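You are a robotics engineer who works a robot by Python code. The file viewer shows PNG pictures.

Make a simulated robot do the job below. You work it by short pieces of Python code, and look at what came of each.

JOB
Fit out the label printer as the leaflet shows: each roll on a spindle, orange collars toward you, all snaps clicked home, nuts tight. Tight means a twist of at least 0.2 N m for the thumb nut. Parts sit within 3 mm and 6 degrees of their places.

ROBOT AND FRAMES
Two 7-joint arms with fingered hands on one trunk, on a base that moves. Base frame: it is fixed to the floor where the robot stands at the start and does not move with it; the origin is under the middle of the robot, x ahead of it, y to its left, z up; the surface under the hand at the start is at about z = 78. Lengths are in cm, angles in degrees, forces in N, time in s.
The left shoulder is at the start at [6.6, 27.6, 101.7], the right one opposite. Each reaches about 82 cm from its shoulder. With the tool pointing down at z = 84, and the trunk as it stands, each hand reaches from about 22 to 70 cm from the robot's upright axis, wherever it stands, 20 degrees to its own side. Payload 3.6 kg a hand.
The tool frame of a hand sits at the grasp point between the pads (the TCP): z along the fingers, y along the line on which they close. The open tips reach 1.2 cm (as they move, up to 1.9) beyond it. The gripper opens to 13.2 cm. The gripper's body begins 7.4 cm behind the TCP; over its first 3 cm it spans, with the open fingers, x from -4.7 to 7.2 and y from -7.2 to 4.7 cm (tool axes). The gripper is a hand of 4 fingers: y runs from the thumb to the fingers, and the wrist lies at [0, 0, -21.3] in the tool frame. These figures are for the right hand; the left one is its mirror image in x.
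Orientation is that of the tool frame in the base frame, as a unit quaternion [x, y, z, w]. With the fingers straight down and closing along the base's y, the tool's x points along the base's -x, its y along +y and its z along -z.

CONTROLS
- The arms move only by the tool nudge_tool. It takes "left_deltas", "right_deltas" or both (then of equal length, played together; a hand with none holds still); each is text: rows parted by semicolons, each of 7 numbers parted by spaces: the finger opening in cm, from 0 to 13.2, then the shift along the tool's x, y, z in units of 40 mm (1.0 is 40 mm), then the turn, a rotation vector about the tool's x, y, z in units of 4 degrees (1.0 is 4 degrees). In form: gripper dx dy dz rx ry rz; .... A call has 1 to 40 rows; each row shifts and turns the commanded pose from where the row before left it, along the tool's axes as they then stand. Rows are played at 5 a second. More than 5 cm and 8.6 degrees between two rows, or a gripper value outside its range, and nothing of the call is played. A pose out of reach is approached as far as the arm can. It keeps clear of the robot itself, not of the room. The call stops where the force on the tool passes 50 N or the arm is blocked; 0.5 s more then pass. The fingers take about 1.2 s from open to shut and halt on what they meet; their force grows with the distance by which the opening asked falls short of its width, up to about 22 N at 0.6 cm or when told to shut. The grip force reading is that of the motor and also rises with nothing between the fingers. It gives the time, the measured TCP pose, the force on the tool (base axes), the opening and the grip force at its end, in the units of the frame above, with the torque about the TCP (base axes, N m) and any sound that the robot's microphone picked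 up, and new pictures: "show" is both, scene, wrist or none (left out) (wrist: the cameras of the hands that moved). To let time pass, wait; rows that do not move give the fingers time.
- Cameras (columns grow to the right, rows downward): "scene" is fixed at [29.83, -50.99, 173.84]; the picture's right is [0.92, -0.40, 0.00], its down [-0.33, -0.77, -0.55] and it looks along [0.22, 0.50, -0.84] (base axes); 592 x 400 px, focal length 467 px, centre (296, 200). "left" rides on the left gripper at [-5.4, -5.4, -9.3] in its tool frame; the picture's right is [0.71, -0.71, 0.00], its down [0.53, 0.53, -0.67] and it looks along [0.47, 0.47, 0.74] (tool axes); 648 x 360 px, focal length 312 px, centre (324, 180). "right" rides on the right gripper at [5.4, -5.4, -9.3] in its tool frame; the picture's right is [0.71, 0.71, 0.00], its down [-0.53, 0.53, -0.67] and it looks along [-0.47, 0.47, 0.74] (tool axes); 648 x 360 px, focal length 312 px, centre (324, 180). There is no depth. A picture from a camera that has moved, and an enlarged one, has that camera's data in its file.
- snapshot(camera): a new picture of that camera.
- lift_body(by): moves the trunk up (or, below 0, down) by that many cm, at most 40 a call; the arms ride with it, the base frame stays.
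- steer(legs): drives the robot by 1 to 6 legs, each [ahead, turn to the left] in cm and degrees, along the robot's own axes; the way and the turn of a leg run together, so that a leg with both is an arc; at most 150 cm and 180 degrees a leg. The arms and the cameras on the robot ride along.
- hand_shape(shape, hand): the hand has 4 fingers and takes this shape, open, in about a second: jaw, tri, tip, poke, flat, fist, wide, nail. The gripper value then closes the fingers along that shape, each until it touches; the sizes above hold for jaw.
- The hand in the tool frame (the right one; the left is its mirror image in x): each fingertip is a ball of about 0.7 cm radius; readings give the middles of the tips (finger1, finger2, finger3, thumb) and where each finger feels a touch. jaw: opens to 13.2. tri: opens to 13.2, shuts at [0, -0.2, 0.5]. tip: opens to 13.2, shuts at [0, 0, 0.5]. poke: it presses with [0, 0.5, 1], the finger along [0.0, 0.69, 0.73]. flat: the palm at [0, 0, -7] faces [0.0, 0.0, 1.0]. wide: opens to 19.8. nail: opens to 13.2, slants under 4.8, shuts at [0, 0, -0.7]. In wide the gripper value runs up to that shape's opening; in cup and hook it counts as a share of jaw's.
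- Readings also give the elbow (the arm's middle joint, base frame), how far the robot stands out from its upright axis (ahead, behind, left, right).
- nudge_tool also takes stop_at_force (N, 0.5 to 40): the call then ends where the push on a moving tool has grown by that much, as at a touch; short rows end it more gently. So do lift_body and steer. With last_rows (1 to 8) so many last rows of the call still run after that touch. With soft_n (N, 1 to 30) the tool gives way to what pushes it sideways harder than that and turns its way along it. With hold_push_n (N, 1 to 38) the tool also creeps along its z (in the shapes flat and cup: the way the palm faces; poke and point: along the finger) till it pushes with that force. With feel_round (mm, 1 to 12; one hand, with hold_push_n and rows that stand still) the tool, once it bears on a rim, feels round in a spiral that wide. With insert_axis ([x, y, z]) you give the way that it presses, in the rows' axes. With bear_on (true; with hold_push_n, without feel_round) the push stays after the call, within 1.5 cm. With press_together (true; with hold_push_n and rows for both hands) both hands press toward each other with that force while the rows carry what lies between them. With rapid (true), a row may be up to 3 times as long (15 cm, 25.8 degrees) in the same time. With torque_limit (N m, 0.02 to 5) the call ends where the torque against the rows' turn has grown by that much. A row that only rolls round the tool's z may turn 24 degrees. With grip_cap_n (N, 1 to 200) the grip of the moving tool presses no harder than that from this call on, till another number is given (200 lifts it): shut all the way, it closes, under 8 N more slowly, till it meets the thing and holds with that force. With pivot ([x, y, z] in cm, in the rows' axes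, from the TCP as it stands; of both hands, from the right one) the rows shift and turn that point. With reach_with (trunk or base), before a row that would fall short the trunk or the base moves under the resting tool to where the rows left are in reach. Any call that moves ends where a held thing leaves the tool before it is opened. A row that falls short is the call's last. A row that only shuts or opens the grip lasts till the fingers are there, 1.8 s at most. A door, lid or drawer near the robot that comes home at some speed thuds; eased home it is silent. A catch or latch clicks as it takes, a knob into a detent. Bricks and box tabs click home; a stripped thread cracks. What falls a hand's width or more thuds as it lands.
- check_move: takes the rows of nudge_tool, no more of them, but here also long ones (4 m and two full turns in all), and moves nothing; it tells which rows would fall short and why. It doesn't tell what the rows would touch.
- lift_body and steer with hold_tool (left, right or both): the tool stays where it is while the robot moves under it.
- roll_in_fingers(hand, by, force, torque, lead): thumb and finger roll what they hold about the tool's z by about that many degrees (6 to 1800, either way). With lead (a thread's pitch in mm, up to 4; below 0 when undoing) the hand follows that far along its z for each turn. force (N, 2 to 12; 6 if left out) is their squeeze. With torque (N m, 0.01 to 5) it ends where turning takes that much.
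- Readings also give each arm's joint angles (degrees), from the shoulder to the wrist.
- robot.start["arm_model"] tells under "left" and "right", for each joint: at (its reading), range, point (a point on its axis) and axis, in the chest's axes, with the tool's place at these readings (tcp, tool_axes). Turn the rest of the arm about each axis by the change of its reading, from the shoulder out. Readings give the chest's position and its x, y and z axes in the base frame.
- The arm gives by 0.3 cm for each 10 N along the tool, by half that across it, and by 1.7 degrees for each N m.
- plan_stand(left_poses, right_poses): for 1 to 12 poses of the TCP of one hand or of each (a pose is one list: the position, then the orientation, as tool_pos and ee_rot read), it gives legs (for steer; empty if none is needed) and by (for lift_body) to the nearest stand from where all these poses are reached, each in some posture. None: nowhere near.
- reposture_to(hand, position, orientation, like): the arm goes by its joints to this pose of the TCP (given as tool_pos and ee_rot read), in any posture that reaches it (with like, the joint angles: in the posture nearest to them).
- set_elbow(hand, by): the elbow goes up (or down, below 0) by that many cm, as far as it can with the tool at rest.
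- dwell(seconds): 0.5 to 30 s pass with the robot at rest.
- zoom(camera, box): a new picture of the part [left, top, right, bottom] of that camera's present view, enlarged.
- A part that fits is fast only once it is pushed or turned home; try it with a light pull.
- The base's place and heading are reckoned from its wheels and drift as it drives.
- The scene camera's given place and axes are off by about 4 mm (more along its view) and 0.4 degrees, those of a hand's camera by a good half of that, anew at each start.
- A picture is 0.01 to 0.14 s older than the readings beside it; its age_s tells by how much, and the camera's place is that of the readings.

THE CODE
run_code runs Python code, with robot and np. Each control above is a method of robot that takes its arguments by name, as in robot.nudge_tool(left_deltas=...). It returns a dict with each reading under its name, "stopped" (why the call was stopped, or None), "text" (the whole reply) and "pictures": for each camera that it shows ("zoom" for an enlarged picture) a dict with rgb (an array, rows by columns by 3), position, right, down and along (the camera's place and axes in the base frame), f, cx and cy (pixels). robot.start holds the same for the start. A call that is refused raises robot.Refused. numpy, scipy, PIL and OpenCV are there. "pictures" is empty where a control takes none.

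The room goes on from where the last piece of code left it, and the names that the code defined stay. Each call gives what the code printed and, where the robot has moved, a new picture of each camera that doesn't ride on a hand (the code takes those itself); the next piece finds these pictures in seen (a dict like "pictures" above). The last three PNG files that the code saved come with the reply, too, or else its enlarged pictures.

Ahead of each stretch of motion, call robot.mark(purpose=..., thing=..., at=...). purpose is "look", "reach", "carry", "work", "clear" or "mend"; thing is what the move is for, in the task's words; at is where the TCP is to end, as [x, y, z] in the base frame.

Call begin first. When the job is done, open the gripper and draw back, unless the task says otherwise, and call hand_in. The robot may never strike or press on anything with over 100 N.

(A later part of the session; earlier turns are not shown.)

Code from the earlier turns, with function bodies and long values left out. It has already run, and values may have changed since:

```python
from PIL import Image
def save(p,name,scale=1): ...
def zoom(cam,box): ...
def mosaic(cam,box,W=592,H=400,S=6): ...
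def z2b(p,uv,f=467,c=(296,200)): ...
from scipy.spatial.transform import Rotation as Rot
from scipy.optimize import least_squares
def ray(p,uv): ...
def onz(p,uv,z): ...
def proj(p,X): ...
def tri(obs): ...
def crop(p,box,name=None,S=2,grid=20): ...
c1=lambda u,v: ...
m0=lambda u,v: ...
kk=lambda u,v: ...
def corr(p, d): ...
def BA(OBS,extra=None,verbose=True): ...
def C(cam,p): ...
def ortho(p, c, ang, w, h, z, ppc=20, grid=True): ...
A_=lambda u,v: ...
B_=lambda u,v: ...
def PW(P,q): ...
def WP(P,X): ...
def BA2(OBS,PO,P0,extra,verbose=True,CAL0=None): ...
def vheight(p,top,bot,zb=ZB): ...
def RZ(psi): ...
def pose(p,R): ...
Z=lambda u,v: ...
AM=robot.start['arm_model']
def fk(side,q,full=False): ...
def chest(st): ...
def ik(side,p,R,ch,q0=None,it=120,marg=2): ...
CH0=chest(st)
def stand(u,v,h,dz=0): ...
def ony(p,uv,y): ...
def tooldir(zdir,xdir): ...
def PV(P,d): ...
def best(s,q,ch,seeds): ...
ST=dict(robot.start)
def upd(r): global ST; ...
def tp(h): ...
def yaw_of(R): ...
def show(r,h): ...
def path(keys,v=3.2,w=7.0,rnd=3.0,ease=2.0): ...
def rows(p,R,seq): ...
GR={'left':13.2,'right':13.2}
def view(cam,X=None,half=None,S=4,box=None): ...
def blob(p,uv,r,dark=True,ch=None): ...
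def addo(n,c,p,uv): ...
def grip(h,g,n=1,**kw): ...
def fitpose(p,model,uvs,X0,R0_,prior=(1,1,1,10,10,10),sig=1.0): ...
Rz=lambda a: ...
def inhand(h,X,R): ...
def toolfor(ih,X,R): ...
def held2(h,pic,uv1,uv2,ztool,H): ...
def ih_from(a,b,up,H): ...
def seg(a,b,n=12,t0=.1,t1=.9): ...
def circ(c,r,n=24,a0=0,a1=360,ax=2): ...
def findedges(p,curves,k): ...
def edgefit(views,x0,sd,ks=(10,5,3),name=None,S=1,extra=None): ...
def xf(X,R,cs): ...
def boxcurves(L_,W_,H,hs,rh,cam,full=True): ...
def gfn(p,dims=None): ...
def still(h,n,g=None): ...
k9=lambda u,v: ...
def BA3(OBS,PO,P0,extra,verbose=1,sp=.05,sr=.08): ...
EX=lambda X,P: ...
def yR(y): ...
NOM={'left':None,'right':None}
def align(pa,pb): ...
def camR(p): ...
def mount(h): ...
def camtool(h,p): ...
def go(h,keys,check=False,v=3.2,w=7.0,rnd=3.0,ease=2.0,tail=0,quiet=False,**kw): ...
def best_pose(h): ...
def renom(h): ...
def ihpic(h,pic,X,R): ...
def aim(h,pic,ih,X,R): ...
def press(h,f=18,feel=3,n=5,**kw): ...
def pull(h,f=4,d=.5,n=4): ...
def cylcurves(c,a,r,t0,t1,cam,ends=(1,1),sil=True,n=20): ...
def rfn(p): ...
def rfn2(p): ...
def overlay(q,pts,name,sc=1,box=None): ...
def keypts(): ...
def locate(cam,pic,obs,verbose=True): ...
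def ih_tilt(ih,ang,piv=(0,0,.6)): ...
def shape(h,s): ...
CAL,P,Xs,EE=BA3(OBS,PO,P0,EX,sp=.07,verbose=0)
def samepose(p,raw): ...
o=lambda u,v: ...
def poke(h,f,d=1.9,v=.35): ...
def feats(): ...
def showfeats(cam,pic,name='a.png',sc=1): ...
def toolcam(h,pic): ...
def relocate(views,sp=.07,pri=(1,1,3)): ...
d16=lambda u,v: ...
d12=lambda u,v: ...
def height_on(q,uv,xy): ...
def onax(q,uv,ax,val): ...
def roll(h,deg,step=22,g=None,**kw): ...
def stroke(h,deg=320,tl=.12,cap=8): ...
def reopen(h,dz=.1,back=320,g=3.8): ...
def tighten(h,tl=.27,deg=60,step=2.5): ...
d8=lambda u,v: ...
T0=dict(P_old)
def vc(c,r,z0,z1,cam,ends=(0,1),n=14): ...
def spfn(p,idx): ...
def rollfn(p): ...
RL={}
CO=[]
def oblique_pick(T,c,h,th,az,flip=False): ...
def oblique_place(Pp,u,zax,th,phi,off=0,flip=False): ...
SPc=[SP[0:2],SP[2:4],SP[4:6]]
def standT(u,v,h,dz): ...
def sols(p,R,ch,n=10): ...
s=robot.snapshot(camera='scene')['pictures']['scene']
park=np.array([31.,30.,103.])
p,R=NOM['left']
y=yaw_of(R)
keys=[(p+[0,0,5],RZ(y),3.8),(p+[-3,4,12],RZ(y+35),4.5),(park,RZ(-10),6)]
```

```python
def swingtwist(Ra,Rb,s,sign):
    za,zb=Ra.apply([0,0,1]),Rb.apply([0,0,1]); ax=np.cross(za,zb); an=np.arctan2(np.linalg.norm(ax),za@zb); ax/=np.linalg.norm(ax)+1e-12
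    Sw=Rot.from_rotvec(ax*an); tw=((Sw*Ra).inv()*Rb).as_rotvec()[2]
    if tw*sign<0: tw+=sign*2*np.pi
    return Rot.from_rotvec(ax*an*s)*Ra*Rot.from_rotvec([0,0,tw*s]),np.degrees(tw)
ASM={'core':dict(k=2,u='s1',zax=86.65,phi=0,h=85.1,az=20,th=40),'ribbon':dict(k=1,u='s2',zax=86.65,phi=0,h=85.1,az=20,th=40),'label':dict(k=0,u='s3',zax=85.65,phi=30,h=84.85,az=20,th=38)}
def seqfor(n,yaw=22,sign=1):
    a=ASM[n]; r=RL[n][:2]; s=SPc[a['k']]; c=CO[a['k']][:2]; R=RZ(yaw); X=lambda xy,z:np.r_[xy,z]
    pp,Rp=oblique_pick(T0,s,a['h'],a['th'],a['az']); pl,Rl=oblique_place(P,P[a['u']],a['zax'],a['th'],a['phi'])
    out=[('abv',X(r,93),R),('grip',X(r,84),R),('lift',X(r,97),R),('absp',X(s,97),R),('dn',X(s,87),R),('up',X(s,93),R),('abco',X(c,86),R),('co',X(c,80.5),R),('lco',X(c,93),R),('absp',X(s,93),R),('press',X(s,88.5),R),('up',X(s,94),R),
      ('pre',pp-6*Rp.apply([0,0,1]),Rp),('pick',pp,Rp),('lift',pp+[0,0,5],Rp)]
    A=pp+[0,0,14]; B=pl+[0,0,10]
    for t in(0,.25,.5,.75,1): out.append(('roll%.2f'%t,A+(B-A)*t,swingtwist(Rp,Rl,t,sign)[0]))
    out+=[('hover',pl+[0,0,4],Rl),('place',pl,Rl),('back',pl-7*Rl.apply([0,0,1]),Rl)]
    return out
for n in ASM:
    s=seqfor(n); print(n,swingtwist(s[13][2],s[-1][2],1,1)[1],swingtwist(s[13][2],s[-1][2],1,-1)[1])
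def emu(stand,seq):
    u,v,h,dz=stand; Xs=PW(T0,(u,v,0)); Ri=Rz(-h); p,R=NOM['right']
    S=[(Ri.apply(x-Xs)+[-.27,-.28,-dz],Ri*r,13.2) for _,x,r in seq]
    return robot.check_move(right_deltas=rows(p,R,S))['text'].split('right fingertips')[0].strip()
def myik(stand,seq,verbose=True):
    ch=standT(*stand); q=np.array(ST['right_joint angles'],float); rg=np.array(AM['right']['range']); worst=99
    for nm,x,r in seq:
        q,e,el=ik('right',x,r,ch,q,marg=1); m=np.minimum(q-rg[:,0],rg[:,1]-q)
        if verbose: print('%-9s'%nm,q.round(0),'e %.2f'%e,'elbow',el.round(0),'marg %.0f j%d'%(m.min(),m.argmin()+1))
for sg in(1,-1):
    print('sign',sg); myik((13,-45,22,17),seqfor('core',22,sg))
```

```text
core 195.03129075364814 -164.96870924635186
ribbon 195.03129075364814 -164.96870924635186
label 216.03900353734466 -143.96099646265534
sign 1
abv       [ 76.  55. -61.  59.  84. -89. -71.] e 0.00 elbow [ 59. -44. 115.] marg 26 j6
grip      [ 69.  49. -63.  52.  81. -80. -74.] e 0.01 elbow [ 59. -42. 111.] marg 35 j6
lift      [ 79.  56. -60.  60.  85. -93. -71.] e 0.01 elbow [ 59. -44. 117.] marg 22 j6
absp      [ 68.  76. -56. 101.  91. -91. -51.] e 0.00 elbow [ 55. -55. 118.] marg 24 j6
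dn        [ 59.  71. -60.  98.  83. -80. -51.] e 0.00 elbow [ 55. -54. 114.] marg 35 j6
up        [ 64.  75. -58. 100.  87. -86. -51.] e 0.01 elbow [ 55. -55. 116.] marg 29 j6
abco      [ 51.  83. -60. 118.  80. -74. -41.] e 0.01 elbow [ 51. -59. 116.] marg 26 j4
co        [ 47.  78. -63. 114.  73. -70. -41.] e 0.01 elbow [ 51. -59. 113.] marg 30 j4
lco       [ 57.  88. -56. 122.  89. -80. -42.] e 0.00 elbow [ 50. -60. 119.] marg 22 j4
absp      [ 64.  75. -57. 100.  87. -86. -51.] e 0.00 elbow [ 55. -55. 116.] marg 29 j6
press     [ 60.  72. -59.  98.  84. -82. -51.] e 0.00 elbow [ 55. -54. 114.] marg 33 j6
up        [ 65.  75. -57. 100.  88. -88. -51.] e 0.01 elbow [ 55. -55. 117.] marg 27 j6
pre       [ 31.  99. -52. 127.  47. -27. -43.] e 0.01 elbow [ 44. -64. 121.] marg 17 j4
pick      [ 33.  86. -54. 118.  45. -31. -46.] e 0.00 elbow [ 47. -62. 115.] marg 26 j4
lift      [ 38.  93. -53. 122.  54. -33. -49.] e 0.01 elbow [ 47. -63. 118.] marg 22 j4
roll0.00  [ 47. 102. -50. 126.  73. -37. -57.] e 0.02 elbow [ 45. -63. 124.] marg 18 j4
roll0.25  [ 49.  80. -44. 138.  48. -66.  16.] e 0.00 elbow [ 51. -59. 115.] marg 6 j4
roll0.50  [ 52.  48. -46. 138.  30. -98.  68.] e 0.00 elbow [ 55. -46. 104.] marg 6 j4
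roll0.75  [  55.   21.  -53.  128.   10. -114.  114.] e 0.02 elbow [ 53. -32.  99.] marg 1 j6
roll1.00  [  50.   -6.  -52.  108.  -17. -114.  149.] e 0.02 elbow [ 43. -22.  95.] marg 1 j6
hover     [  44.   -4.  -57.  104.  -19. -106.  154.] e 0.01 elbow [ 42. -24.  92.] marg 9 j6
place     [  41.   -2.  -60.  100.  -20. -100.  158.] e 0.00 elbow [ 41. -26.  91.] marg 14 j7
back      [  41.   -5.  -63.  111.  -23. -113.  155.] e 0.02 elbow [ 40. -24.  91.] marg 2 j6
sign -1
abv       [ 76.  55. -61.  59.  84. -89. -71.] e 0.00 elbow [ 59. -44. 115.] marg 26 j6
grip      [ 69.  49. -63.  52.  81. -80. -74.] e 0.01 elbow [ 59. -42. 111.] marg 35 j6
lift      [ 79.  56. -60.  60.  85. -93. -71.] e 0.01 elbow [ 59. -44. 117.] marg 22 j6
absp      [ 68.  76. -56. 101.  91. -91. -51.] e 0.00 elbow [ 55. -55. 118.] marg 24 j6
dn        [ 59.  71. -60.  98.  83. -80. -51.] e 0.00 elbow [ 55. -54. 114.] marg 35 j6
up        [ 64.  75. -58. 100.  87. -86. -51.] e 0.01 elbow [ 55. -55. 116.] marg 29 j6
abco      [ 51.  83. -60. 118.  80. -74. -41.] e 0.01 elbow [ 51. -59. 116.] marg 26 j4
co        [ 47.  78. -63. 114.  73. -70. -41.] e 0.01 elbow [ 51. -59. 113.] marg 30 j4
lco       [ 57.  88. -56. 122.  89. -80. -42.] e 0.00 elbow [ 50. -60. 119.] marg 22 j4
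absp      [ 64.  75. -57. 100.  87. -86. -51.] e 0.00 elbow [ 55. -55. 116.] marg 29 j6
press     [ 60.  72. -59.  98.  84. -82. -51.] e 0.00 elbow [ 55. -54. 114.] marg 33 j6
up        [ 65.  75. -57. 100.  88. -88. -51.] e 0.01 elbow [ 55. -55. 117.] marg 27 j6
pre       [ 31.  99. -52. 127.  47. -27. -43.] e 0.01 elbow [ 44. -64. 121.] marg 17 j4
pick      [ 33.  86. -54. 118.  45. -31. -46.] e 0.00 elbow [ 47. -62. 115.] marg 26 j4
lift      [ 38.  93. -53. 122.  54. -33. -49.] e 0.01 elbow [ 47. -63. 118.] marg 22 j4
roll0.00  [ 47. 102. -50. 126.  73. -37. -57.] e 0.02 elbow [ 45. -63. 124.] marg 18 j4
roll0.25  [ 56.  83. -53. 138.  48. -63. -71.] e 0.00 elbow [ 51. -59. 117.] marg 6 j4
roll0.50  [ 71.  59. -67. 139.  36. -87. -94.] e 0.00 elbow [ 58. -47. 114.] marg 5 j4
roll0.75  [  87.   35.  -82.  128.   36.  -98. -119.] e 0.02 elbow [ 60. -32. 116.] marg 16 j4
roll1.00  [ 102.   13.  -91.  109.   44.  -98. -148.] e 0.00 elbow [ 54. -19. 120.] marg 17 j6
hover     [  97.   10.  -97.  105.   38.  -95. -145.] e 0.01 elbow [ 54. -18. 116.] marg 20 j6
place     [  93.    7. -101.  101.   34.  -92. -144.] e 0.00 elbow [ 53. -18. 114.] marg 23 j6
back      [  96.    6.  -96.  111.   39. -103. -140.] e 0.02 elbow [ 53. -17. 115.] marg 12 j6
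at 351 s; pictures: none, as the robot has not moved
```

```python
def margin(stand,yaw=22):
    ch=standT(*stand); rg=np.array(AM['right']['range']); q=np.array(ST['right_joint angles'],float); j4=[];j6=[];j7=[];E=0
    for n in ASM:
        for nm,x,r in seqfor(n,yaw,-1):
            q,e,el=ik('right',x,r,ch,q,marg=1); E=max(E,e); j4.append(q[3]); j6.append(q[5]); j7.append(q[6])
    return 'e %.2f j4 %.0f..%.0f j6 %.0f..%.0f j7 %.0f..%.0f'%(E,min(j4),max(j4),min(j6),max(j6),min(j7),max(j7))
for st in [(13,-45,22,17),(13,-48,22,17),(13,-50,22,17),(13,-47,22,22),(16,-48,22,17),(10,-47,12,17),(14,-48,12,17),(14,-48,0,17),(18,-48,0,17),(13,-48,22,12),(16,-46,32,17)]:
    print(st,margin(st))
    for n in ASM: print('     ',n,emu(st,seqfor(n,22,-1))[:260])
```

```text
(13, -45, 22, 17) e 0.02 j4 52..143 j6 -114..-27 j7 -149..-16
      core every row is in reach
      ribbon every row is in reach
      label every row is in reach
(13, -48, 22, 17) e 0.02 j4 32..139 j6 -114..-30 j7 -155..-22
      core every row is in reach
      ribbon every row is in reach
      label every row is in reach
(13, -50, 22, 17) e 27.31 j4 3..24 j6 -114..-43 j7 -171..-76
      core right hand would fall short: row 2 (row 2: the arm is stretched; short by 4.4 cm and 0.0 degrees; another posture of the arm reaches the last pose; with reach_with the robot looks for a place from which the rows are in reach)
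      ribbon every row is in reach
      label every row is in reach
(13, -47, 22, 22) e 0.02 j4 29..133 j6 -114..-28 j7 -156..-26
      core every row is in reach
      ribbon every row is in reach
      label every row is in reach
(16, -48, 22, 17) e 0.02 j4 37..136 j6 -114..-36 j7 -153..-18
      core every row is in reach
      ribbon every row is in reach
      label every row is in reach
(10, -47, 12, 17) e 2.28 j4 6..134 j6 -112..-28 j7 -150..-30
      core right hand would fall short: row 1, 2, 3 (row 1: the arm is stretched; short by 3.2 cm and 1.0 degrees; another posture of the arm reaches the last pose; with reach_with the robot looks for a place from which the rows are in reach)
      ribbon every row is in reach
      label every row is in reach
(14, -48, 12, 17) e 2.45 j4 4..129 j6 -95..-32 j7 -148..-22
      core right hand would fall short: row 1, 2, 3 (row 1: the arm is stretched; short by 3.6 cm and 1.0 degrees; another posture of the arm reaches the last pose; with reach_with the robot looks for a place from which the rows are in reach)
      ribbon every row is in reach
      label every row is in reach
(14, -48, 0, 17) e 30.00 j4 3..122 j6 -103..73 j7 -171..-54
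      core right hand would fall short: row 1, 2, 3, 4, 20, 21, 22, 23 (row 1: the arm is stretched; short by 12.4 cm and 8.0 degrees; no clear posture reaches the last pose from here; it does with the tool turned by [9.0, 3.0, 12.0] degrees about the base axes; with rea
      ribbon right hand would fall short: row 1, 2, 3 (row 1: the arm is stretched; short by 3.8 cm and 3.0 degrees; another posture of the arm reaches the last pose; with reach_with the robot looks for a place from which the rows are in reach)
      label right hand would fall short: row 1, 2, 3, 4 (row 1: the arm would meet the robot's body; short by 7.8 cm and 5.0 degrees; another posture of the arm reaches the last pose; with reach_with the robot looks for a place from which the rows are in reach)
(18, -48, 0, 17) e 31.34 j4 3..122 j6 -105..71 j7 -171..-48
      core right hand would fall short: row 1, 2, 3, 4, 19, 20, 21, 22, 23 (row 1: the arm is stretched; short by 11.7 cm and 8.0 degrees; no clear posture reaches the last pose from here; it does with the tool turned by [18.0, 7.0, 23.0] degrees about the base axes; wit
      ribbon right hand would fall short: row 1, 2, 3, 20, 21, 22, 23 (row 1: the arm is stretched; short by 3.8 cm and 3.0 degrees; no clear posture reaches the last pose from here; it does with the base -10.0 cm ahead and 0.0 to the left; it does with the tool turned by 
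      label right hand would fall short: row 1, 2, 3, 4 (row 1: the arm would meet the robot's body; short by 9.7 cm and 7.0 degrees; another posture of the arm reaches the last pose; with reach_with the robot looks for a place from which the rows are in reach)
(13, -48, 22, 12) e 0.48 j4 40..143 j6 -114..-32 j7 -171..-17
      core every row is in reach
      ribbon every row is in reach
      label every row is in reach
(16, -46, 32, 17) e 0.92 j4 69..143 j6 -114..-23 j7 -171..-5
      core right hand would fall short: row 18 (row 18: joint 4 at its end (1 is at the shoulder); short by 9.3 cm and 36.0 degrees; another posture of the arm reaches the last pose; with reach_with the robot looks for a place from which the rows are in reach)
      ribbon every row is in reach
      label every row is in reach
at 351 s; pictures: scene
```

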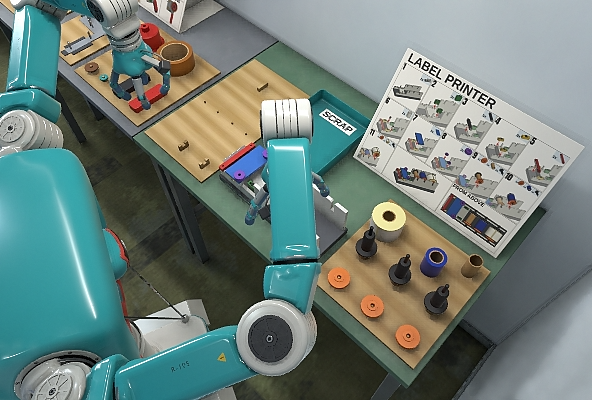

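```python
for st in [(15,-47,22,19),(17,-47,22,19),(15,-46,22,20),(15,-47,25,19)]: print(st,margin(st))
robot.mark(purpose='reach',thing='cardboard core',at=[82.7,-27.1,84.0])
r=upd(robot.lift_body(by=19)); print(r['text'])
pr_hi=view('right',box=[0,0,648,360],S=2); save(pr_hi,'a.png')
```

```text
(15, -47, 22, 19) e 0.02 j4 40..136 j6 -114..-32 j7 -153..-20
(17, -47, 22, 19) e 0.02 j4 42..133 j6 -114..-36 j7 -150..-18
(15, -46, 22, 20) e 0.02 j4 45..135 j6 -114..-32 j7 -150..-19
(15, -47, 25, 19) e 0.02 j4 48..138 j6 -114..-29 j7 -151..-18
time: 354.2
left_tool_pos: [31.05, 29.92, 121.85]
left_ee_rot: [0.089, 0.996, 0.003, 0.002]
left_contact_force: [0.2, -0.3, -0.2]
left_ft_torque: [0.0, 0.01, 0.01]
left_finger_gap: 5.98
left_finger_force: 0.0
left_shape: jaw
left_fingertips: [[-3.62, -0.04, 0.51], [-0.04, 3.59, 0.46], [3.7, -0.02, 0.59], [0.09, -3.62, 0.48]]
left_joint angles: [86.0, 80.2, -37.6, 120.6, -55.9, 115.3, -29.1]
left_elbow: [20.42, 53.14, 129.61]
right_tool_pos: [47.56, -9.23, 121.97]
right_ee_rot: [0.001, 1.0, 0.0, -0.001]
right_contact_force: [0.0, -0.3, -0.1]
right_ft_torque: [-0.03, 0.01, 0.01]
right_finger_gap: 13.18
right_finger_force: 0.0
right_shape: jaw
right_fingertips: [[7.17, -0.08, 0.53], [0.02, 7.11, 0.49], [-7.17, 0.09, 0.39], [0.06, -7.31, 0.49]]
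right_joint angles: [102.9, 34.0, -54.6, 72.7, 99.9, -115.1, -24.9]
right_elbow: [33.89, -31.6, 130.7]
trunk travel left (down, up): [-46.4, 21.1]
robot x, y, heading: [-0.27, -0.28, -0.0]
stands out: [55.5, 26.0, 60.1, 38.9]
chest position: [0.45, -0.08, 118.74]
chest axes: [[0.9998, 0.0, -0.0182], [0.0, 1.0, -0.0001], [0.0182, 0.0001, 0.9998]]
at 354 s; pictures: scene, a.png
```

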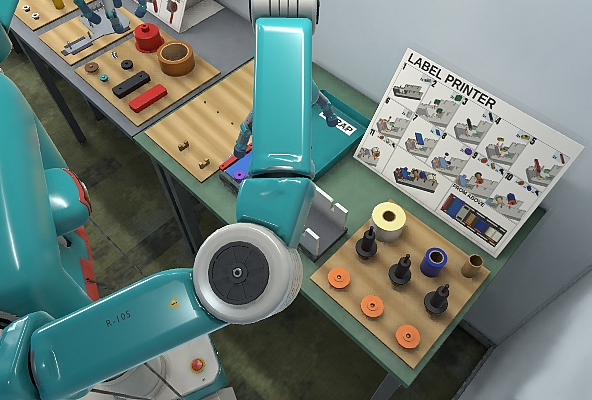

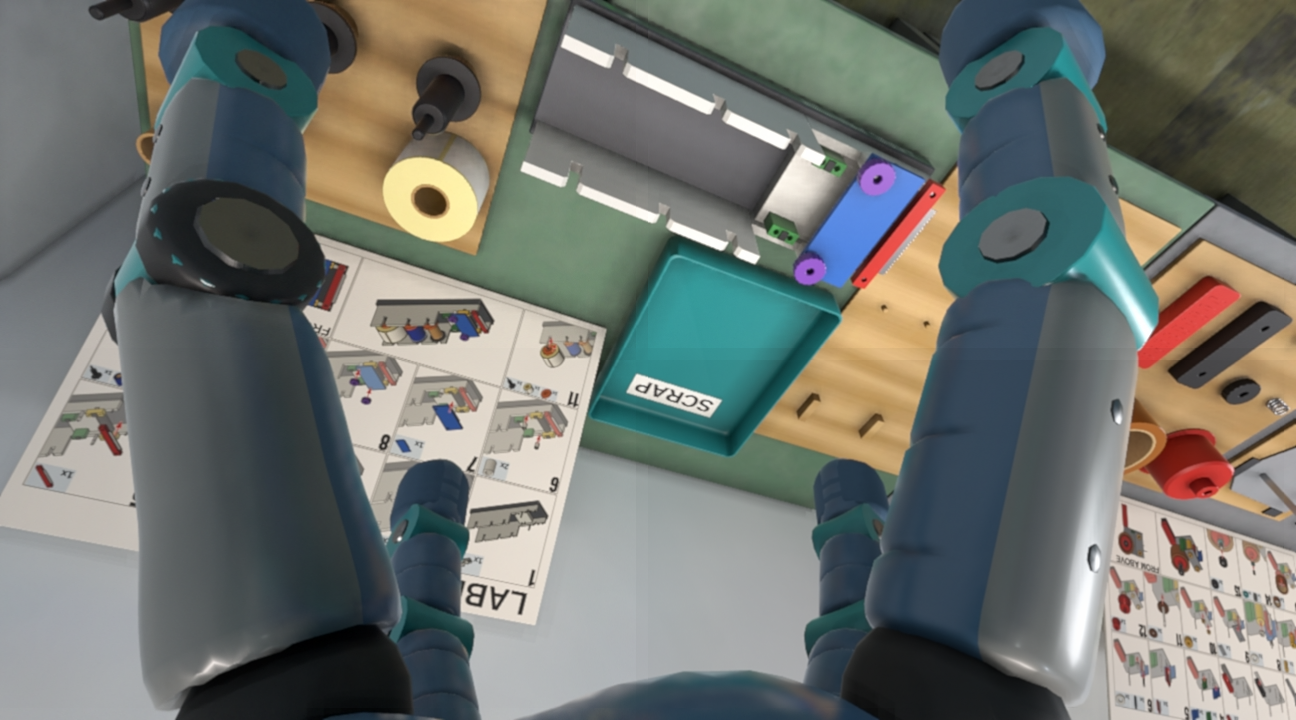

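```python
CHold=CH0; c_,Rc_=chest(ST); CH0=(c_-[0,0,19],Rc_)
for st in [(15,-45,22,19),(17,-45,22,19),(16,-44,22,19),(16,-45,24,19)]: print(st,margin(st))
pr_hi=view('right',box=[170,0,490,170],S=4)
ff=showfeats('right',pr_hi,'a.png')
pl_hi=view('left',box=[0,0,648,360],S=2); save(pl_hi,'b.png')
```

```text
(15, -45, 22, 19) e 0.02 j4 37..135 j6 -114..-34 j7 -152..-20
(17, -45, 22, 19) e 0.02 j4 39..133 j6 -114..-38 j7 -150..-18
(16, -44, 22, 19) e 0.02 j4 45..135 j6 -114..-36 j7 -150..-18
(16, -45, 24, 19) e 0.02 j4 44..135 j6 -114..-34 j7 -151..-18
{'stud+': [937.0, 532.0], 'stud-': [1070.0, 349.0], 'cap1+': [1007.0, 543.0], 'cap2+': [962.0, 525.0], 'g1+': [900.0, 474.0], 'g2+': [872.0, 462.0], 'bar+': [1049.0, 558.0], 'cap1-': [1142.0, 370.0], 'cap2-': [1093.0, 347.0], 'g1-': [994.0, 335.0], 'g2-': [965.0, 321.0], 'bar-': [1185.0, 389.0]}
at 354 s; pictures: a.png, b.png
```

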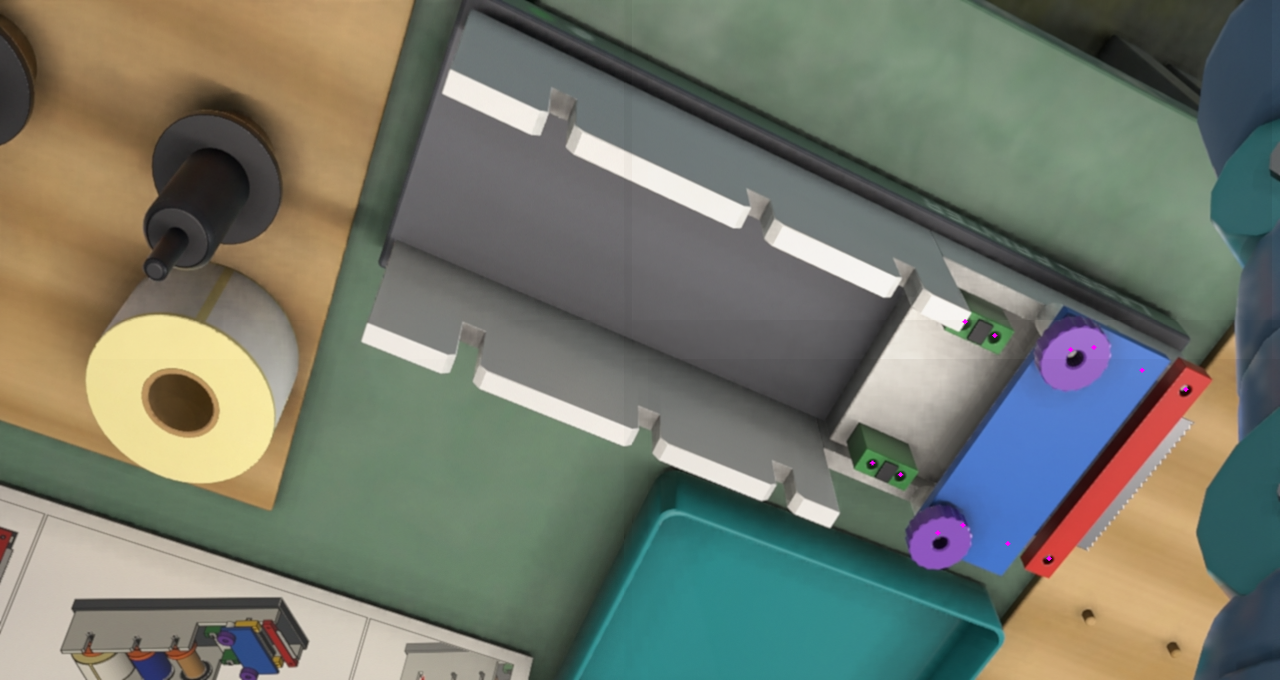

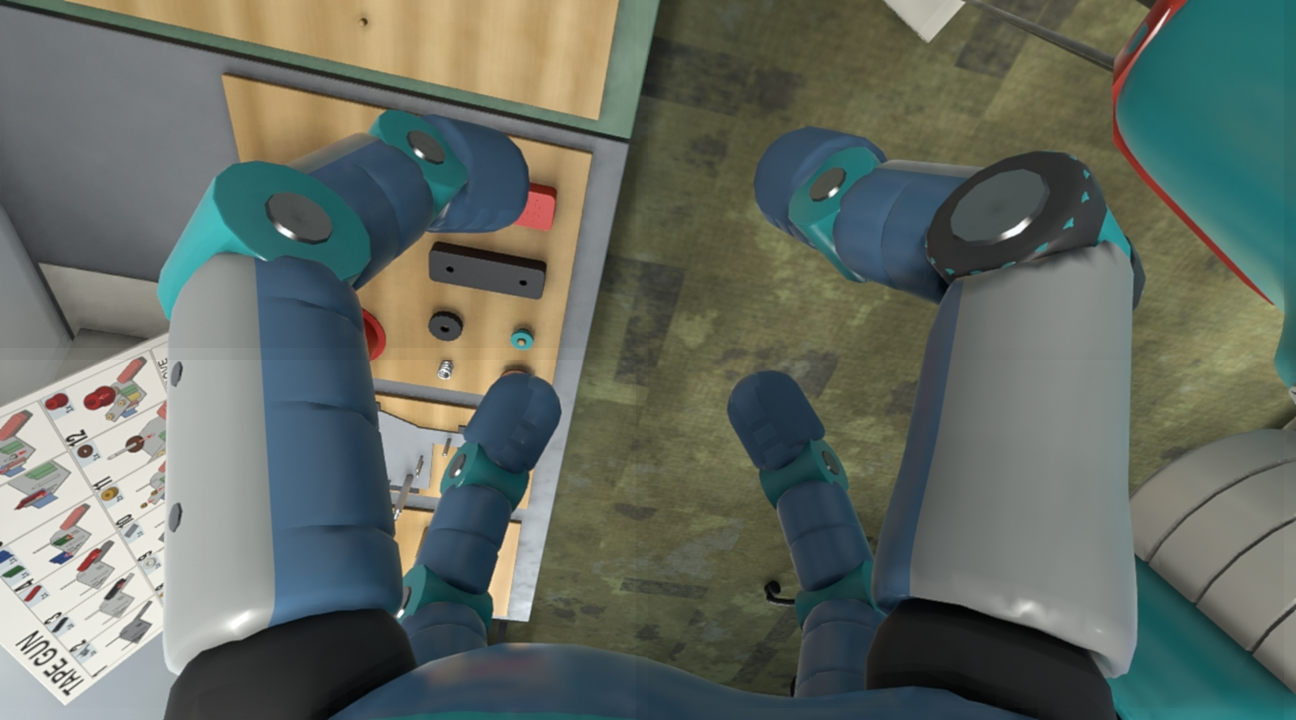

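```python
print({k:round(float(v),3) for k,v in P.items()})
ZT=88.34
def walltop(Pp,sides=(1,-1),segs=(0,1,2,3)):
    cs=[]; us=[(5.41,Pp['s1']-.77),(Pp['s1']+.77,Pp['s2']-.77),(Pp['s2']+.77,Pp['s3']-.77),(Pp['s3']+.77,25.0)]
    for s in sides:
        for i in segs:
            a,b=us[i]
            for v in(4.16,4.94): cs.append(PW(Pp,seg((a,s*v,ZT),(b,s*v,ZT),max(3,int((b-a)*2)))))
            for u in(a,b): cs.append(PW(Pp,seg((u,s*4.16,ZT),(u,s*4.94,ZT),4,.25,.75)))
    return cs
q=C('right',pr_hi)
def fn(x):
    Pn=dict(P); Pn['x']+=x[0]; Pn['y']+=x[1]; Pn['yaw']+=x[2]
    return [c+[0,0,x[3]] for c in walltop(Pn)]
print(edgefit([(q,fn)],[0,0,0,0],[1,1,2,.1],ks=(6,4,3),name='a.png',S=2))
def fs(x):
    c=x[:2]; return [circ([*c,82.08],2.4,20,120,330),circ([*c,87.7],1.22,16,-60,120)]+vc(c,1.22,82.6,87.5,q['position'],(0,0))
print(edgefit([(q,fs)],SPc[0],[1,1],ks=(6,4,3),name='b.png',S=3))
def fl(x): return [circ([*x[:2],x[2]],x[3],40),circ([*x[:2],x[2]],1.3,20)]
print(edgefit([(q,fl)],[71.6,-9.95,84.5,3.75],[1,1,.05,.1],ks=(6,4,3),name='c.png',S=3))
```

```text
{'x': 48.895, 'y': 14.572, 'yaw': 20.788, 'w': 4.548, 't': 0.392, 'zl': 83.136, 'zp': 82.112, 'zt': 88.345, 'u0': -7.396, 'ubar': -6.422, 'uc1': -4.105, 'uc2': -1.703, 'zpin': 83.828, 'zstud': 86.017, 'ug1': 2.295, 'ug2': 3.691, 'vg': 3.415, 'zg': 83.138, 'ut': 5.414, 'ue': 24.996, 's1': 7.818, 's2': 13.827, 's3': 21.22, 'sw': 0.471, 'zs': 86.253, 'up0': -1.143, 'up1': 4.989, 'ch': 0.306, 'zn': 82.322, 'nw': 0.443, 'zs3': 85.249, 'gH': 2.41, 'yH': 1.2}
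(array([ 0.031, -0.007, -0.016,  0.113]), array([0.015, 0.012, 0.045, 0.031]), 0.4447650324993109, 0.9886363636363636)
(array([ 64.15 , -13.782]), array([0.017, 0.01 ]), 0.8806353000860658, 0.734375)
(array([ 71.624, -10.006,  84.493,   3.752]), array([0.034, 0.01 , 0.052, 0.008]), 0.12673770599244016, 1.0)
at 354 s; pictures: a.png, b.png, c.png
```

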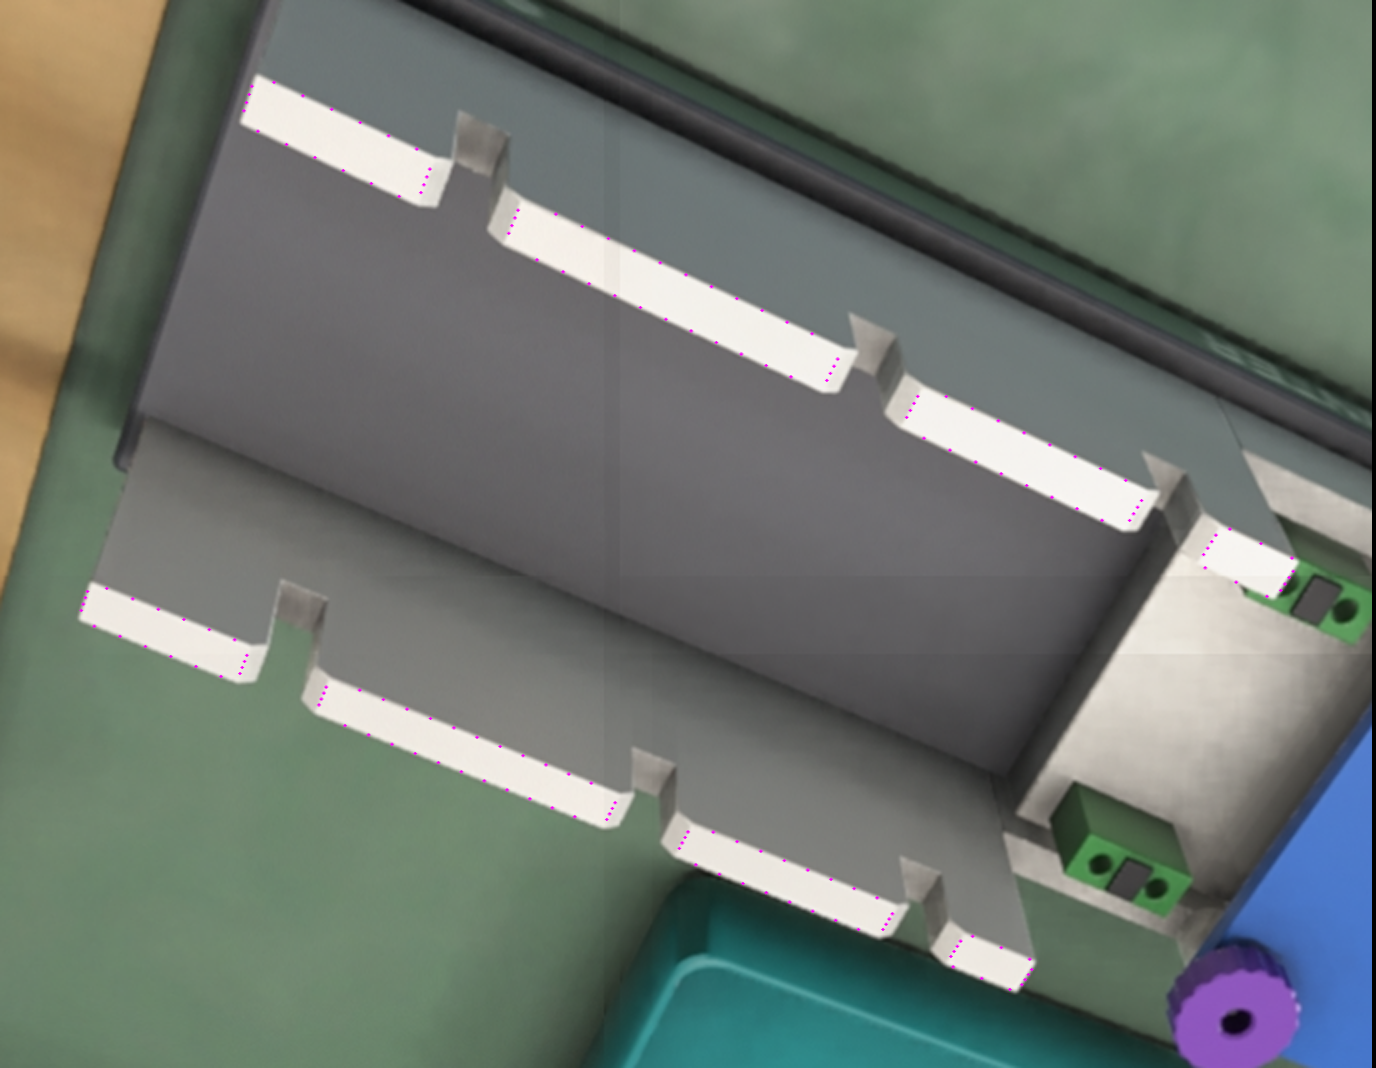

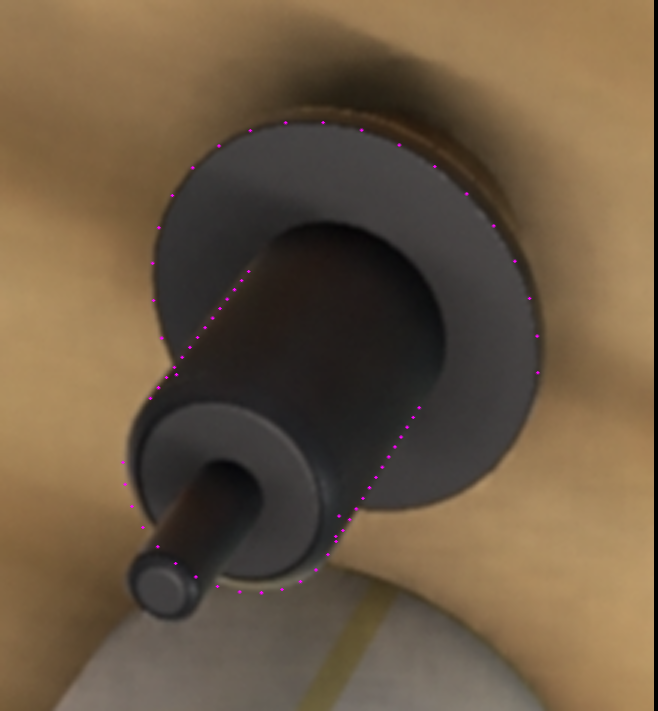

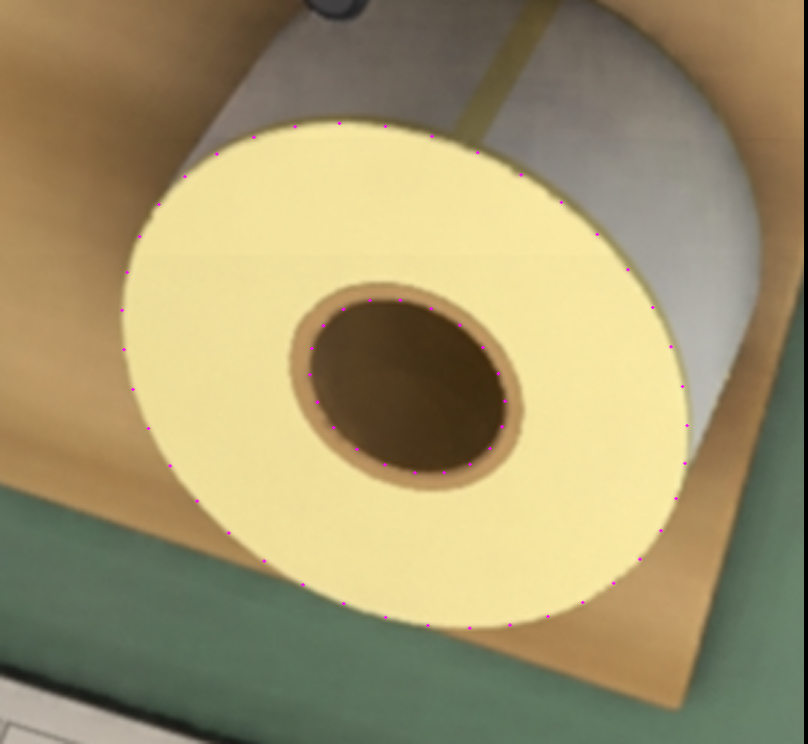

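```python
sc=C('scene',robot.snapshot(camera='scene')['pictures']['scene'])
for uv in[(495,345),(450,399),(460,320)]: print(uv,WP(T0,onz(sc,uv,0)))
tgt=PW(T0,(17,-44.5,0))[:2]; print(tgt)
def endpose(legs,x=-.27,y=-.28,h=0):
    for d,a in legs:
        ar=np.radians(a); ch=d*(np.sinc(ar/2/np.pi)); x+=ch*np.cos(np.radians(h)+ar/2); y+=ch*np.sin(np.radians(h)+ar/2); h+=a
    return x,y,h
f=lambda z:np.array(endpose([[2,z[0]],[z[1],0],[2,23-z[0]]])[:2])-tgt
z=least_squares(f,[-55,18]).x; legs=[[2,round(z[0],1)],[round(z[1],1),0],[2,round(23-z[0],1)]]; print(legs,endpose(legs))
```

```text
(495, 345) [72.415 45.512 -0.   ]
(450, 399) [70.939 18.114  0.   ]
(460, 320) [57.817 44.623  0.   ]
[ 13.907 -17.589]
[[2, np.float64(-56.0)], [np.float64(19.2), 0], [2, np.float64(79.0)]] (np.float64(13.932251252135833), np.float64(-17.623627586837102), np.float64(23.0))
at 354 s; pictures: none, as the robot has not moved
```

```python
w=view('scene',box=[380,200,592,400],S=4); save(w,'a.png'); wq=C('scene',w)
Image.fromarray(crop(w,(0,0,848,800),S=1.2,grid=50)).save('a.png')
```

```text
at 354 s; pictures: a.png
```

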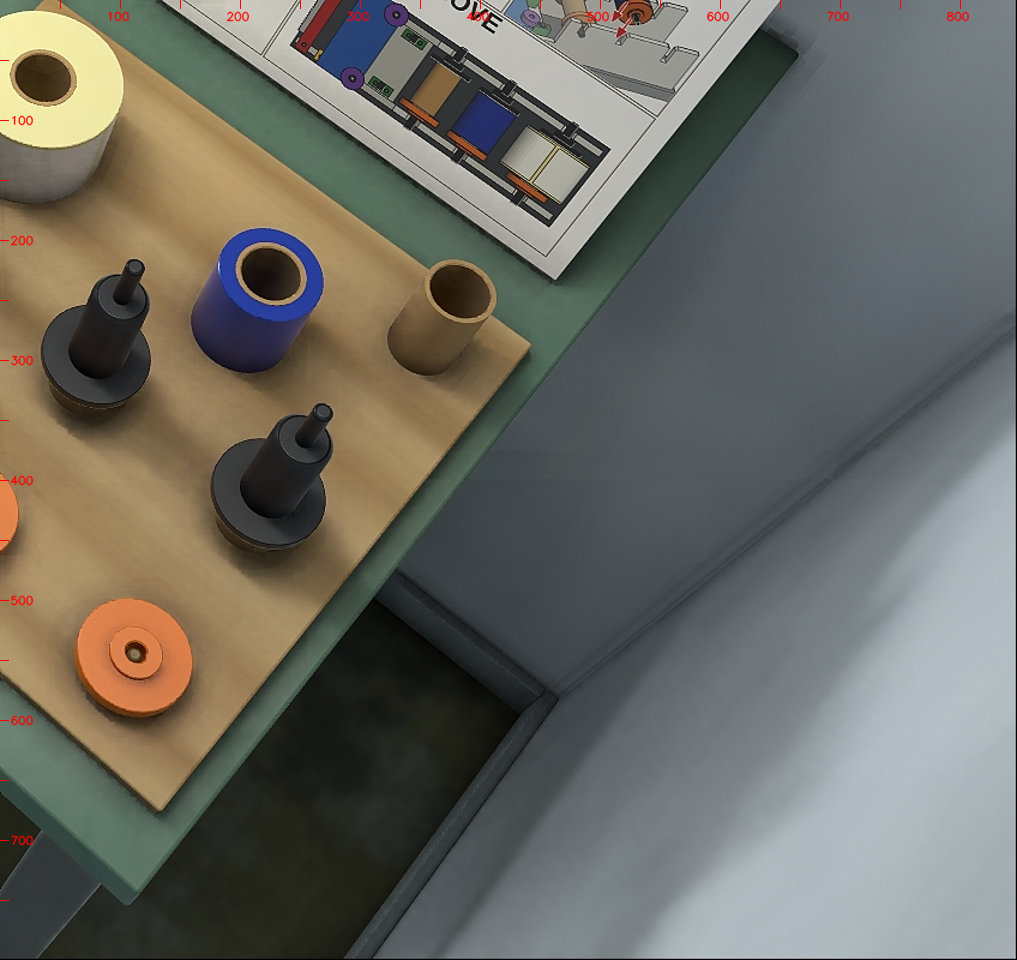

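```python
for uv in[(520,713),(345,958),(376,597)]: print(uv,WP(T0,onz(wq,np.array(uv)/1.2,0)))
for z in(6,8,10):
    print(z,[WP(T0,onz(wq,np.array(uv)/1.2,z)).round(1) for uv in[(557,697),(372,958),(400,568)]])
print('table back corner',WP(T0,onz(wq,np.array((797,50))/1.2,78.2)),'front',WP(T0,onz(wq,np.array((137,892))/1.2,78.2)))
print('scene cam',WP(T0,wq['position']))
```

```text
(520, 713) [71.325 42.658  0.   ]
(345, 958) [71.516 18.406  0.   ]
(376, 597) [58.305 42.73   0.   ]
6 [array([72.1, 42.7,  6. ]), array([72.3, 17.6,  6. ]), array([58.2, 43. ,  6. ])]
8 [array([71.9, 41.7,  8. ]), array([72.1, 16.9,  8. ]), array([58.2, 42. ,  8. ])]
10 [array([71.7, 40.7, 10. ]), array([71.9, 16.2, 10. ]), array([58.1, 41. , 10. ])]
table back corner [56.189 43.335 78.2  ] front [ 56.322 -12.519  78.2  ]
scene cam [ 54.346 -42.092 173.965]
at 354 s; pictures: none, as the robot has not moved
```

```python
print({k:v for k,v in robot.check_move(right_deltas='13.2 0 0 1 0 0 0').items() if k!='pictures'})
m=AM['right']; Sh=np.array(m['point'][1]); El=np.array(m['point'][3]); Wr=np.array(m['point'][5]); L1=np.linalg.norm(El-Sh); L2=np.linalg.norm(Wr-El); print(L1,L2)
def worst_elbow(ch,x,r):
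    S=WP(T0,ch[0]+ch[1]@Sh); W=WP(T0,x-21.3*r.apply([0,0,1])); D=W-S; d=np.linalg.norm(D); a=(d*d+L1*L1-L2*L2)/2/d; rho=np.sqrt(max(L1*L1-a*a,0))
    return S[0]+D[0]*a/d+rho*np.sqrt(1-(D[0]/d)**2)
def margin(stand,yaw=22):
    ch=standT(*stand); q=np.array(ST['right_joint angles'],float); Q=[];E=0;eu=[];we=[]
    for n in ASM:
        for nm,x,r in seqfor(n,yaw,-1):
            q,e,el=ik('right',x,r,ch,q,marg=1); E=max(E,e); Q.append(q); eu.append(WP(T0,el)[0]); we.append((worst_elbow(ch,x,r),n,nm))
    Q=np.array(Q); w=max(we)
    return 'e %.2f min %s max %s elbow u %.1f worst %.1f %s %s'%(E,Q.min(0).round(0),Q.max(0).round(0),max(eu),*w)
for az in(20,-22):
    for n in ASM: ASM[n]['az']=az
    for st in [(4.5,-39.2,22,19),(3,-39,22,19),(4.5,-40,22,19),(5,-43,30,19),(4,-41,26,19)]:
        print(az,st,margin(st))
        for n in ASM:
            t=emu(st,seqfor(n,22,-1))
            if 'every' not in t: print('     ',n,t[:200])
```

```text
{'stopped': None, 'text': 'every row is in reach\nright fingertips at the last pose, as now bent (base frame): [[40.2, -9.2, 117.8], [47.4, -2.0, 117.8], [54.6, -9.2, 117.8], [47.4, -16.5, 117.8]]', 'every row is in reach': '', 'right fingertips at the last pose, as now bent (base frame)': [[40.2, -9.2, 117.8], [47.4, -2.0, 117.8], [54.6, -9.2, 117.8], [47.4, -16.5, 117.8]]}
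31.337710509863353 28.954158595959928
20 (4.5, -39.2, 22, 19) e 2.72 min [   1.    6. -104.   55.  -21. -114. -171.] max [ 79. 113.   0. 143.  96.  -8. -23.] elbow u 63.6 worst 63.1 core lift
      core right hand would fall short: row 18, 19, 20 (row 18: joint 4 at its end (1 is at the shoulder); short by 3.6 cm and 14.0 degrees; another posture of the arm reaches the last pose; with reach_with the 
      ribbon right hand would fall short: row 18, 19, 20 (row 18: joint 4 at its end (1 is at the shoulder); short by 3.7 cm and 23.0 degrees; another posture of the arm reaches the last pose; with reach_with the 
      label right hand would fall short: row 18, 19, 20, 21, 23 (row 18: joint 4 at its end (1 is at the shoulder); short by 1.3 cm and 14.0 degrees; the last pose is in reach with the trunk moved by 5.0 cm; with
20 (3, -39, 22, 19) e 3.06 min [  -3.   11. -106.   53.  -20. -114. -171.] max [ 80. 114.   0. 143. 106.  -6. -25.] elbow u 62.1 worst 61.6 core lift
      core right hand would fall short: row 18, 19, 20 (row 18: joint 4 at its end (1 is at the shoulder); short by 3.6 cm and 14.0 degrees; another posture of the arm reaches the last pose; with reach_with the 
      ribbon right hand would fall short: row 18, 19, 20 (row 18: joint 4 at its end (1 is at the shoulder); short by 3.8 cm and 23.0 degrees; another posture of the arm reaches the last pose; with reach_with the 
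      label right hand would fall short: row 18, 19, 20, 21, 23 (row 18: joint 4 at its end (1 is at the shoulder); short by 1.3 cm and 14.0 degrees; the last pose is in reach with the trunk moved by 5.0 cm; with
20 (4.5, -40, 22, 19) e 2.08 min [   4.    9. -101.   51.  -18. -114. -171.] max [ 77. 111.  -3. 143.  96.  -9. -25.] elbow u 63.7 worst 63.1 core pre
      core right hand would fall short: row 18, 19 (row 18: joint 4, 7 at its end (1 is at the shoulder); short by 0.8 cm and 3.0 degrees; another posture of the arm reaches the last pose; with reach_with the ro
      ribbon right hand would fall short: row 19 (row 19: joint 4, 7 at its end (1 is at the shoulder); short by 7.0 cm and 41.0 degrees; another posture of the arm reaches the last pose; with reach_with the robot
      label right hand would fall short: row 19, 20, 21, 23 (row 19: joint 4, 7 at its end (1 is at the shoulder); short by 2.4 cm and 28.0 degrees; the last pose is in reach with the trunk moved by 5.0 cm; with 
20 (5, -43, 30, 19) e 2.65 min [  -7.   13. -146.   54.  -20. -114. -171.] max [100. 120.   0. 143. 163.   7. -14.] elbow u 62.4 worst 62.7 core lift
      core right hand would fall short: row 14, 18, 19, 20 (row 14: joint 3 at its end (1 is at the shoulder); short by 4.9 cm and 0.0 degrees; another posture of the arm reaches the last pose; with reach_with t
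      ribbon right hand would fall short: row 18, 19, 20 (row 18: joint 4 at its end (1 is at the shoulder); short by 3.3 cm and 20.0 degrees; another posture of the arm reaches the last pose; with reach_with the 
      label right hand would fall short: row 18, 19, 20, 21, 23 (row 18: joint 4 at its end (1 is at the shoulder); short by 1.2 cm and 14.0 degrees; the last pose is in reach with the trunk moved by 5.0 cm; with
20 (4, -41, 26, 19) e 2.87 min [  -5.   11. -104.   54.  -20. -114. -171.] max [ 78. 117.   0. 143. 103.  -3. -23.] elbow u 62.3 worst 62.2 core lift
      core right hand would fall short: row 18, 19, 20 (row 18: joint 4 at its end (1 is at the shoulder); short by 3.6 cm and 14.0 degrees; another posture of the arm reaches the last pose; with reach_with the 
      ribbon right hand would fall short: row 18, 19, 20 (row 18: joint 4 at its end (1 is at the shoulder); short by 3.7 cm and 22.0 degrees; another posture of the arm reaches the last pose; with reach_with the 
      label right hand would fall short: row 18, 19, 20, 21, 23 (row 18: joint 4 at its end (1 is at the shoulder); short by 1.3 cm and 14.0 degrees; the last pose is in reach with the trunk moved by 5.0 cm; with
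-22 (4.5, -39.2, 22, 19) e 2.72 min [   1.  -18. -104.   55.  -21. -114. -171.] max [ 81. 101.  -4. 143.  92. -57.   7.] elbow u 63.3 worst 63.0 core roll0.00
      core right hand would fall short: row 18, 19, 20, 21 (row 18: joint 4, 6 at its end (1 is at the shoulder); short by 5.4 cm and 24.0 degrees; another posture of the arm reaches the last pose; with reach_wi
      ribbon right hand would fall short: row 18, 19 (row 18: joint 4, 6 at its end (1 is at the shoulder); short by 3.4 cm and 24.0 degrees; another posture of the arm reaches the last pose; with reach_with the r
      label right hand would fall short: row 18, 19, 20, 21, 22, 23 (row 18: the arm would meet the robot's body; short by 1.6 cm and 24.0 degrees; the last pose is in reach with the trunk moved by 5.0 cm; with r
-22 (3, -39, 22, 19) e 3.06 min [  -3.  -16. -106.   53.  -20. -114. -171.] max [ 80. 104.  -0. 143.  93. -52.   7.] elbow u 61.9 worst 61.6 core roll0.00
      core right hand would fall short: row 18, 19, 20, 21 (row 18: joint 4, 6 at its end (1 is at the shoulder); short by 6.6 cm and 29.0 degrees; another posture of the arm reaches the last pose; with reach_wi
      ribbon right hand would fall short: row 18, 19, 20 (row 18: joint 4, 6 at its end (1 is at the shoulder); short by 5.0 cm and 36.0 degrees; another posture of the arm reaches the last pose; with reach_with t
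      label right hand would fall short: row 18, 19, 20, 21, 22, 23 (row 18: joint 4, 6 at its end (1 is at the shoulder); short by 2.4 cm and 36.0 degrees; the last pose is in reach with the trunk moved by 5.0 c
-22 (4.5, -40, 22, 19) e 2.08 min [   4.  -18. -101.   51.  -18. -114. -171.] max [ 78. 100.  -3. 143.  92. -58.   6.] elbow u 63.3 worst 62.9 core roll0.00
      label right hand would fall short: row 19, 20, 21, 23 (row 19: the arm would meet the robot's body; short by 2.9 cm and 44.0 degrees; the last pose is in reach with the trunk moved by 5.0 cm; with reach_wit
-22 (5, -43, 30, 19) e 2.65 min [  -7.   -5. -102.   54.  -20. -114. -171.] max [ 77. 112.   0. 143.  96. -53.  16.] elbow u 62.3 worst 62.6 core roll0.00
      core right hand would fall short: row 18, 19, 20, 21 (row 18: joint 4, 6 at its end (1 is at the shoulder); short by 5.4 cm and 24.0 degrees; another posture of the arm reaches the last pose; with reach_wi
      ribbon right hand would fall short: row 18, 19 (row 18: joint 4, 6 at its end (1 is at the shoulder); short by 2.3 cm and 16.0 degrees; another posture of the arm reaches the last pose; with reach_with the r
      label right hand would fall short: row 18, 19, 20, 21, 23 (row 18: joint 4, 6 at its end (1 is at the shoulder); short by 1.8 cm and 28.0 degrees; the last pose is in reach with the trunk moved by 5.0 cm; w
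-22 (4, -41, 26, 19) e 2.87 min [  -5.  -11. -104.   54.  -20. -114. -171.] max [ 78. 108.   0. 143.  94. -55.  12.] elbow u 62.3 worst 62.1 core roll0.00
      core right hand would fall short: row 18, 19, 20, 21 (row 18: joint 4, 6 at its end (1 is at the shoulder); short by 6.6 cm and 29.0 degrees; another posture of the arm reaches the last pose; with reach_wi
      ribbon right hand would fall short: row 18, 19 (row 18: joint 4, 6 at its end (1 is at the shoulder); short by 4.2 cm and 29.0 degrees; another posture of the arm reaches the last pose; with reach_with the r
      label right hand would fall short: row 18, 19, 20, 21, 23 (row 18: joint 4 at its end (1 is at the shoulder); short by 1.9 cm and 29.0 degrees; the last pose is in reach with the trunk moved by 5.0 cm; with
at 354 s; pictures: scene
```

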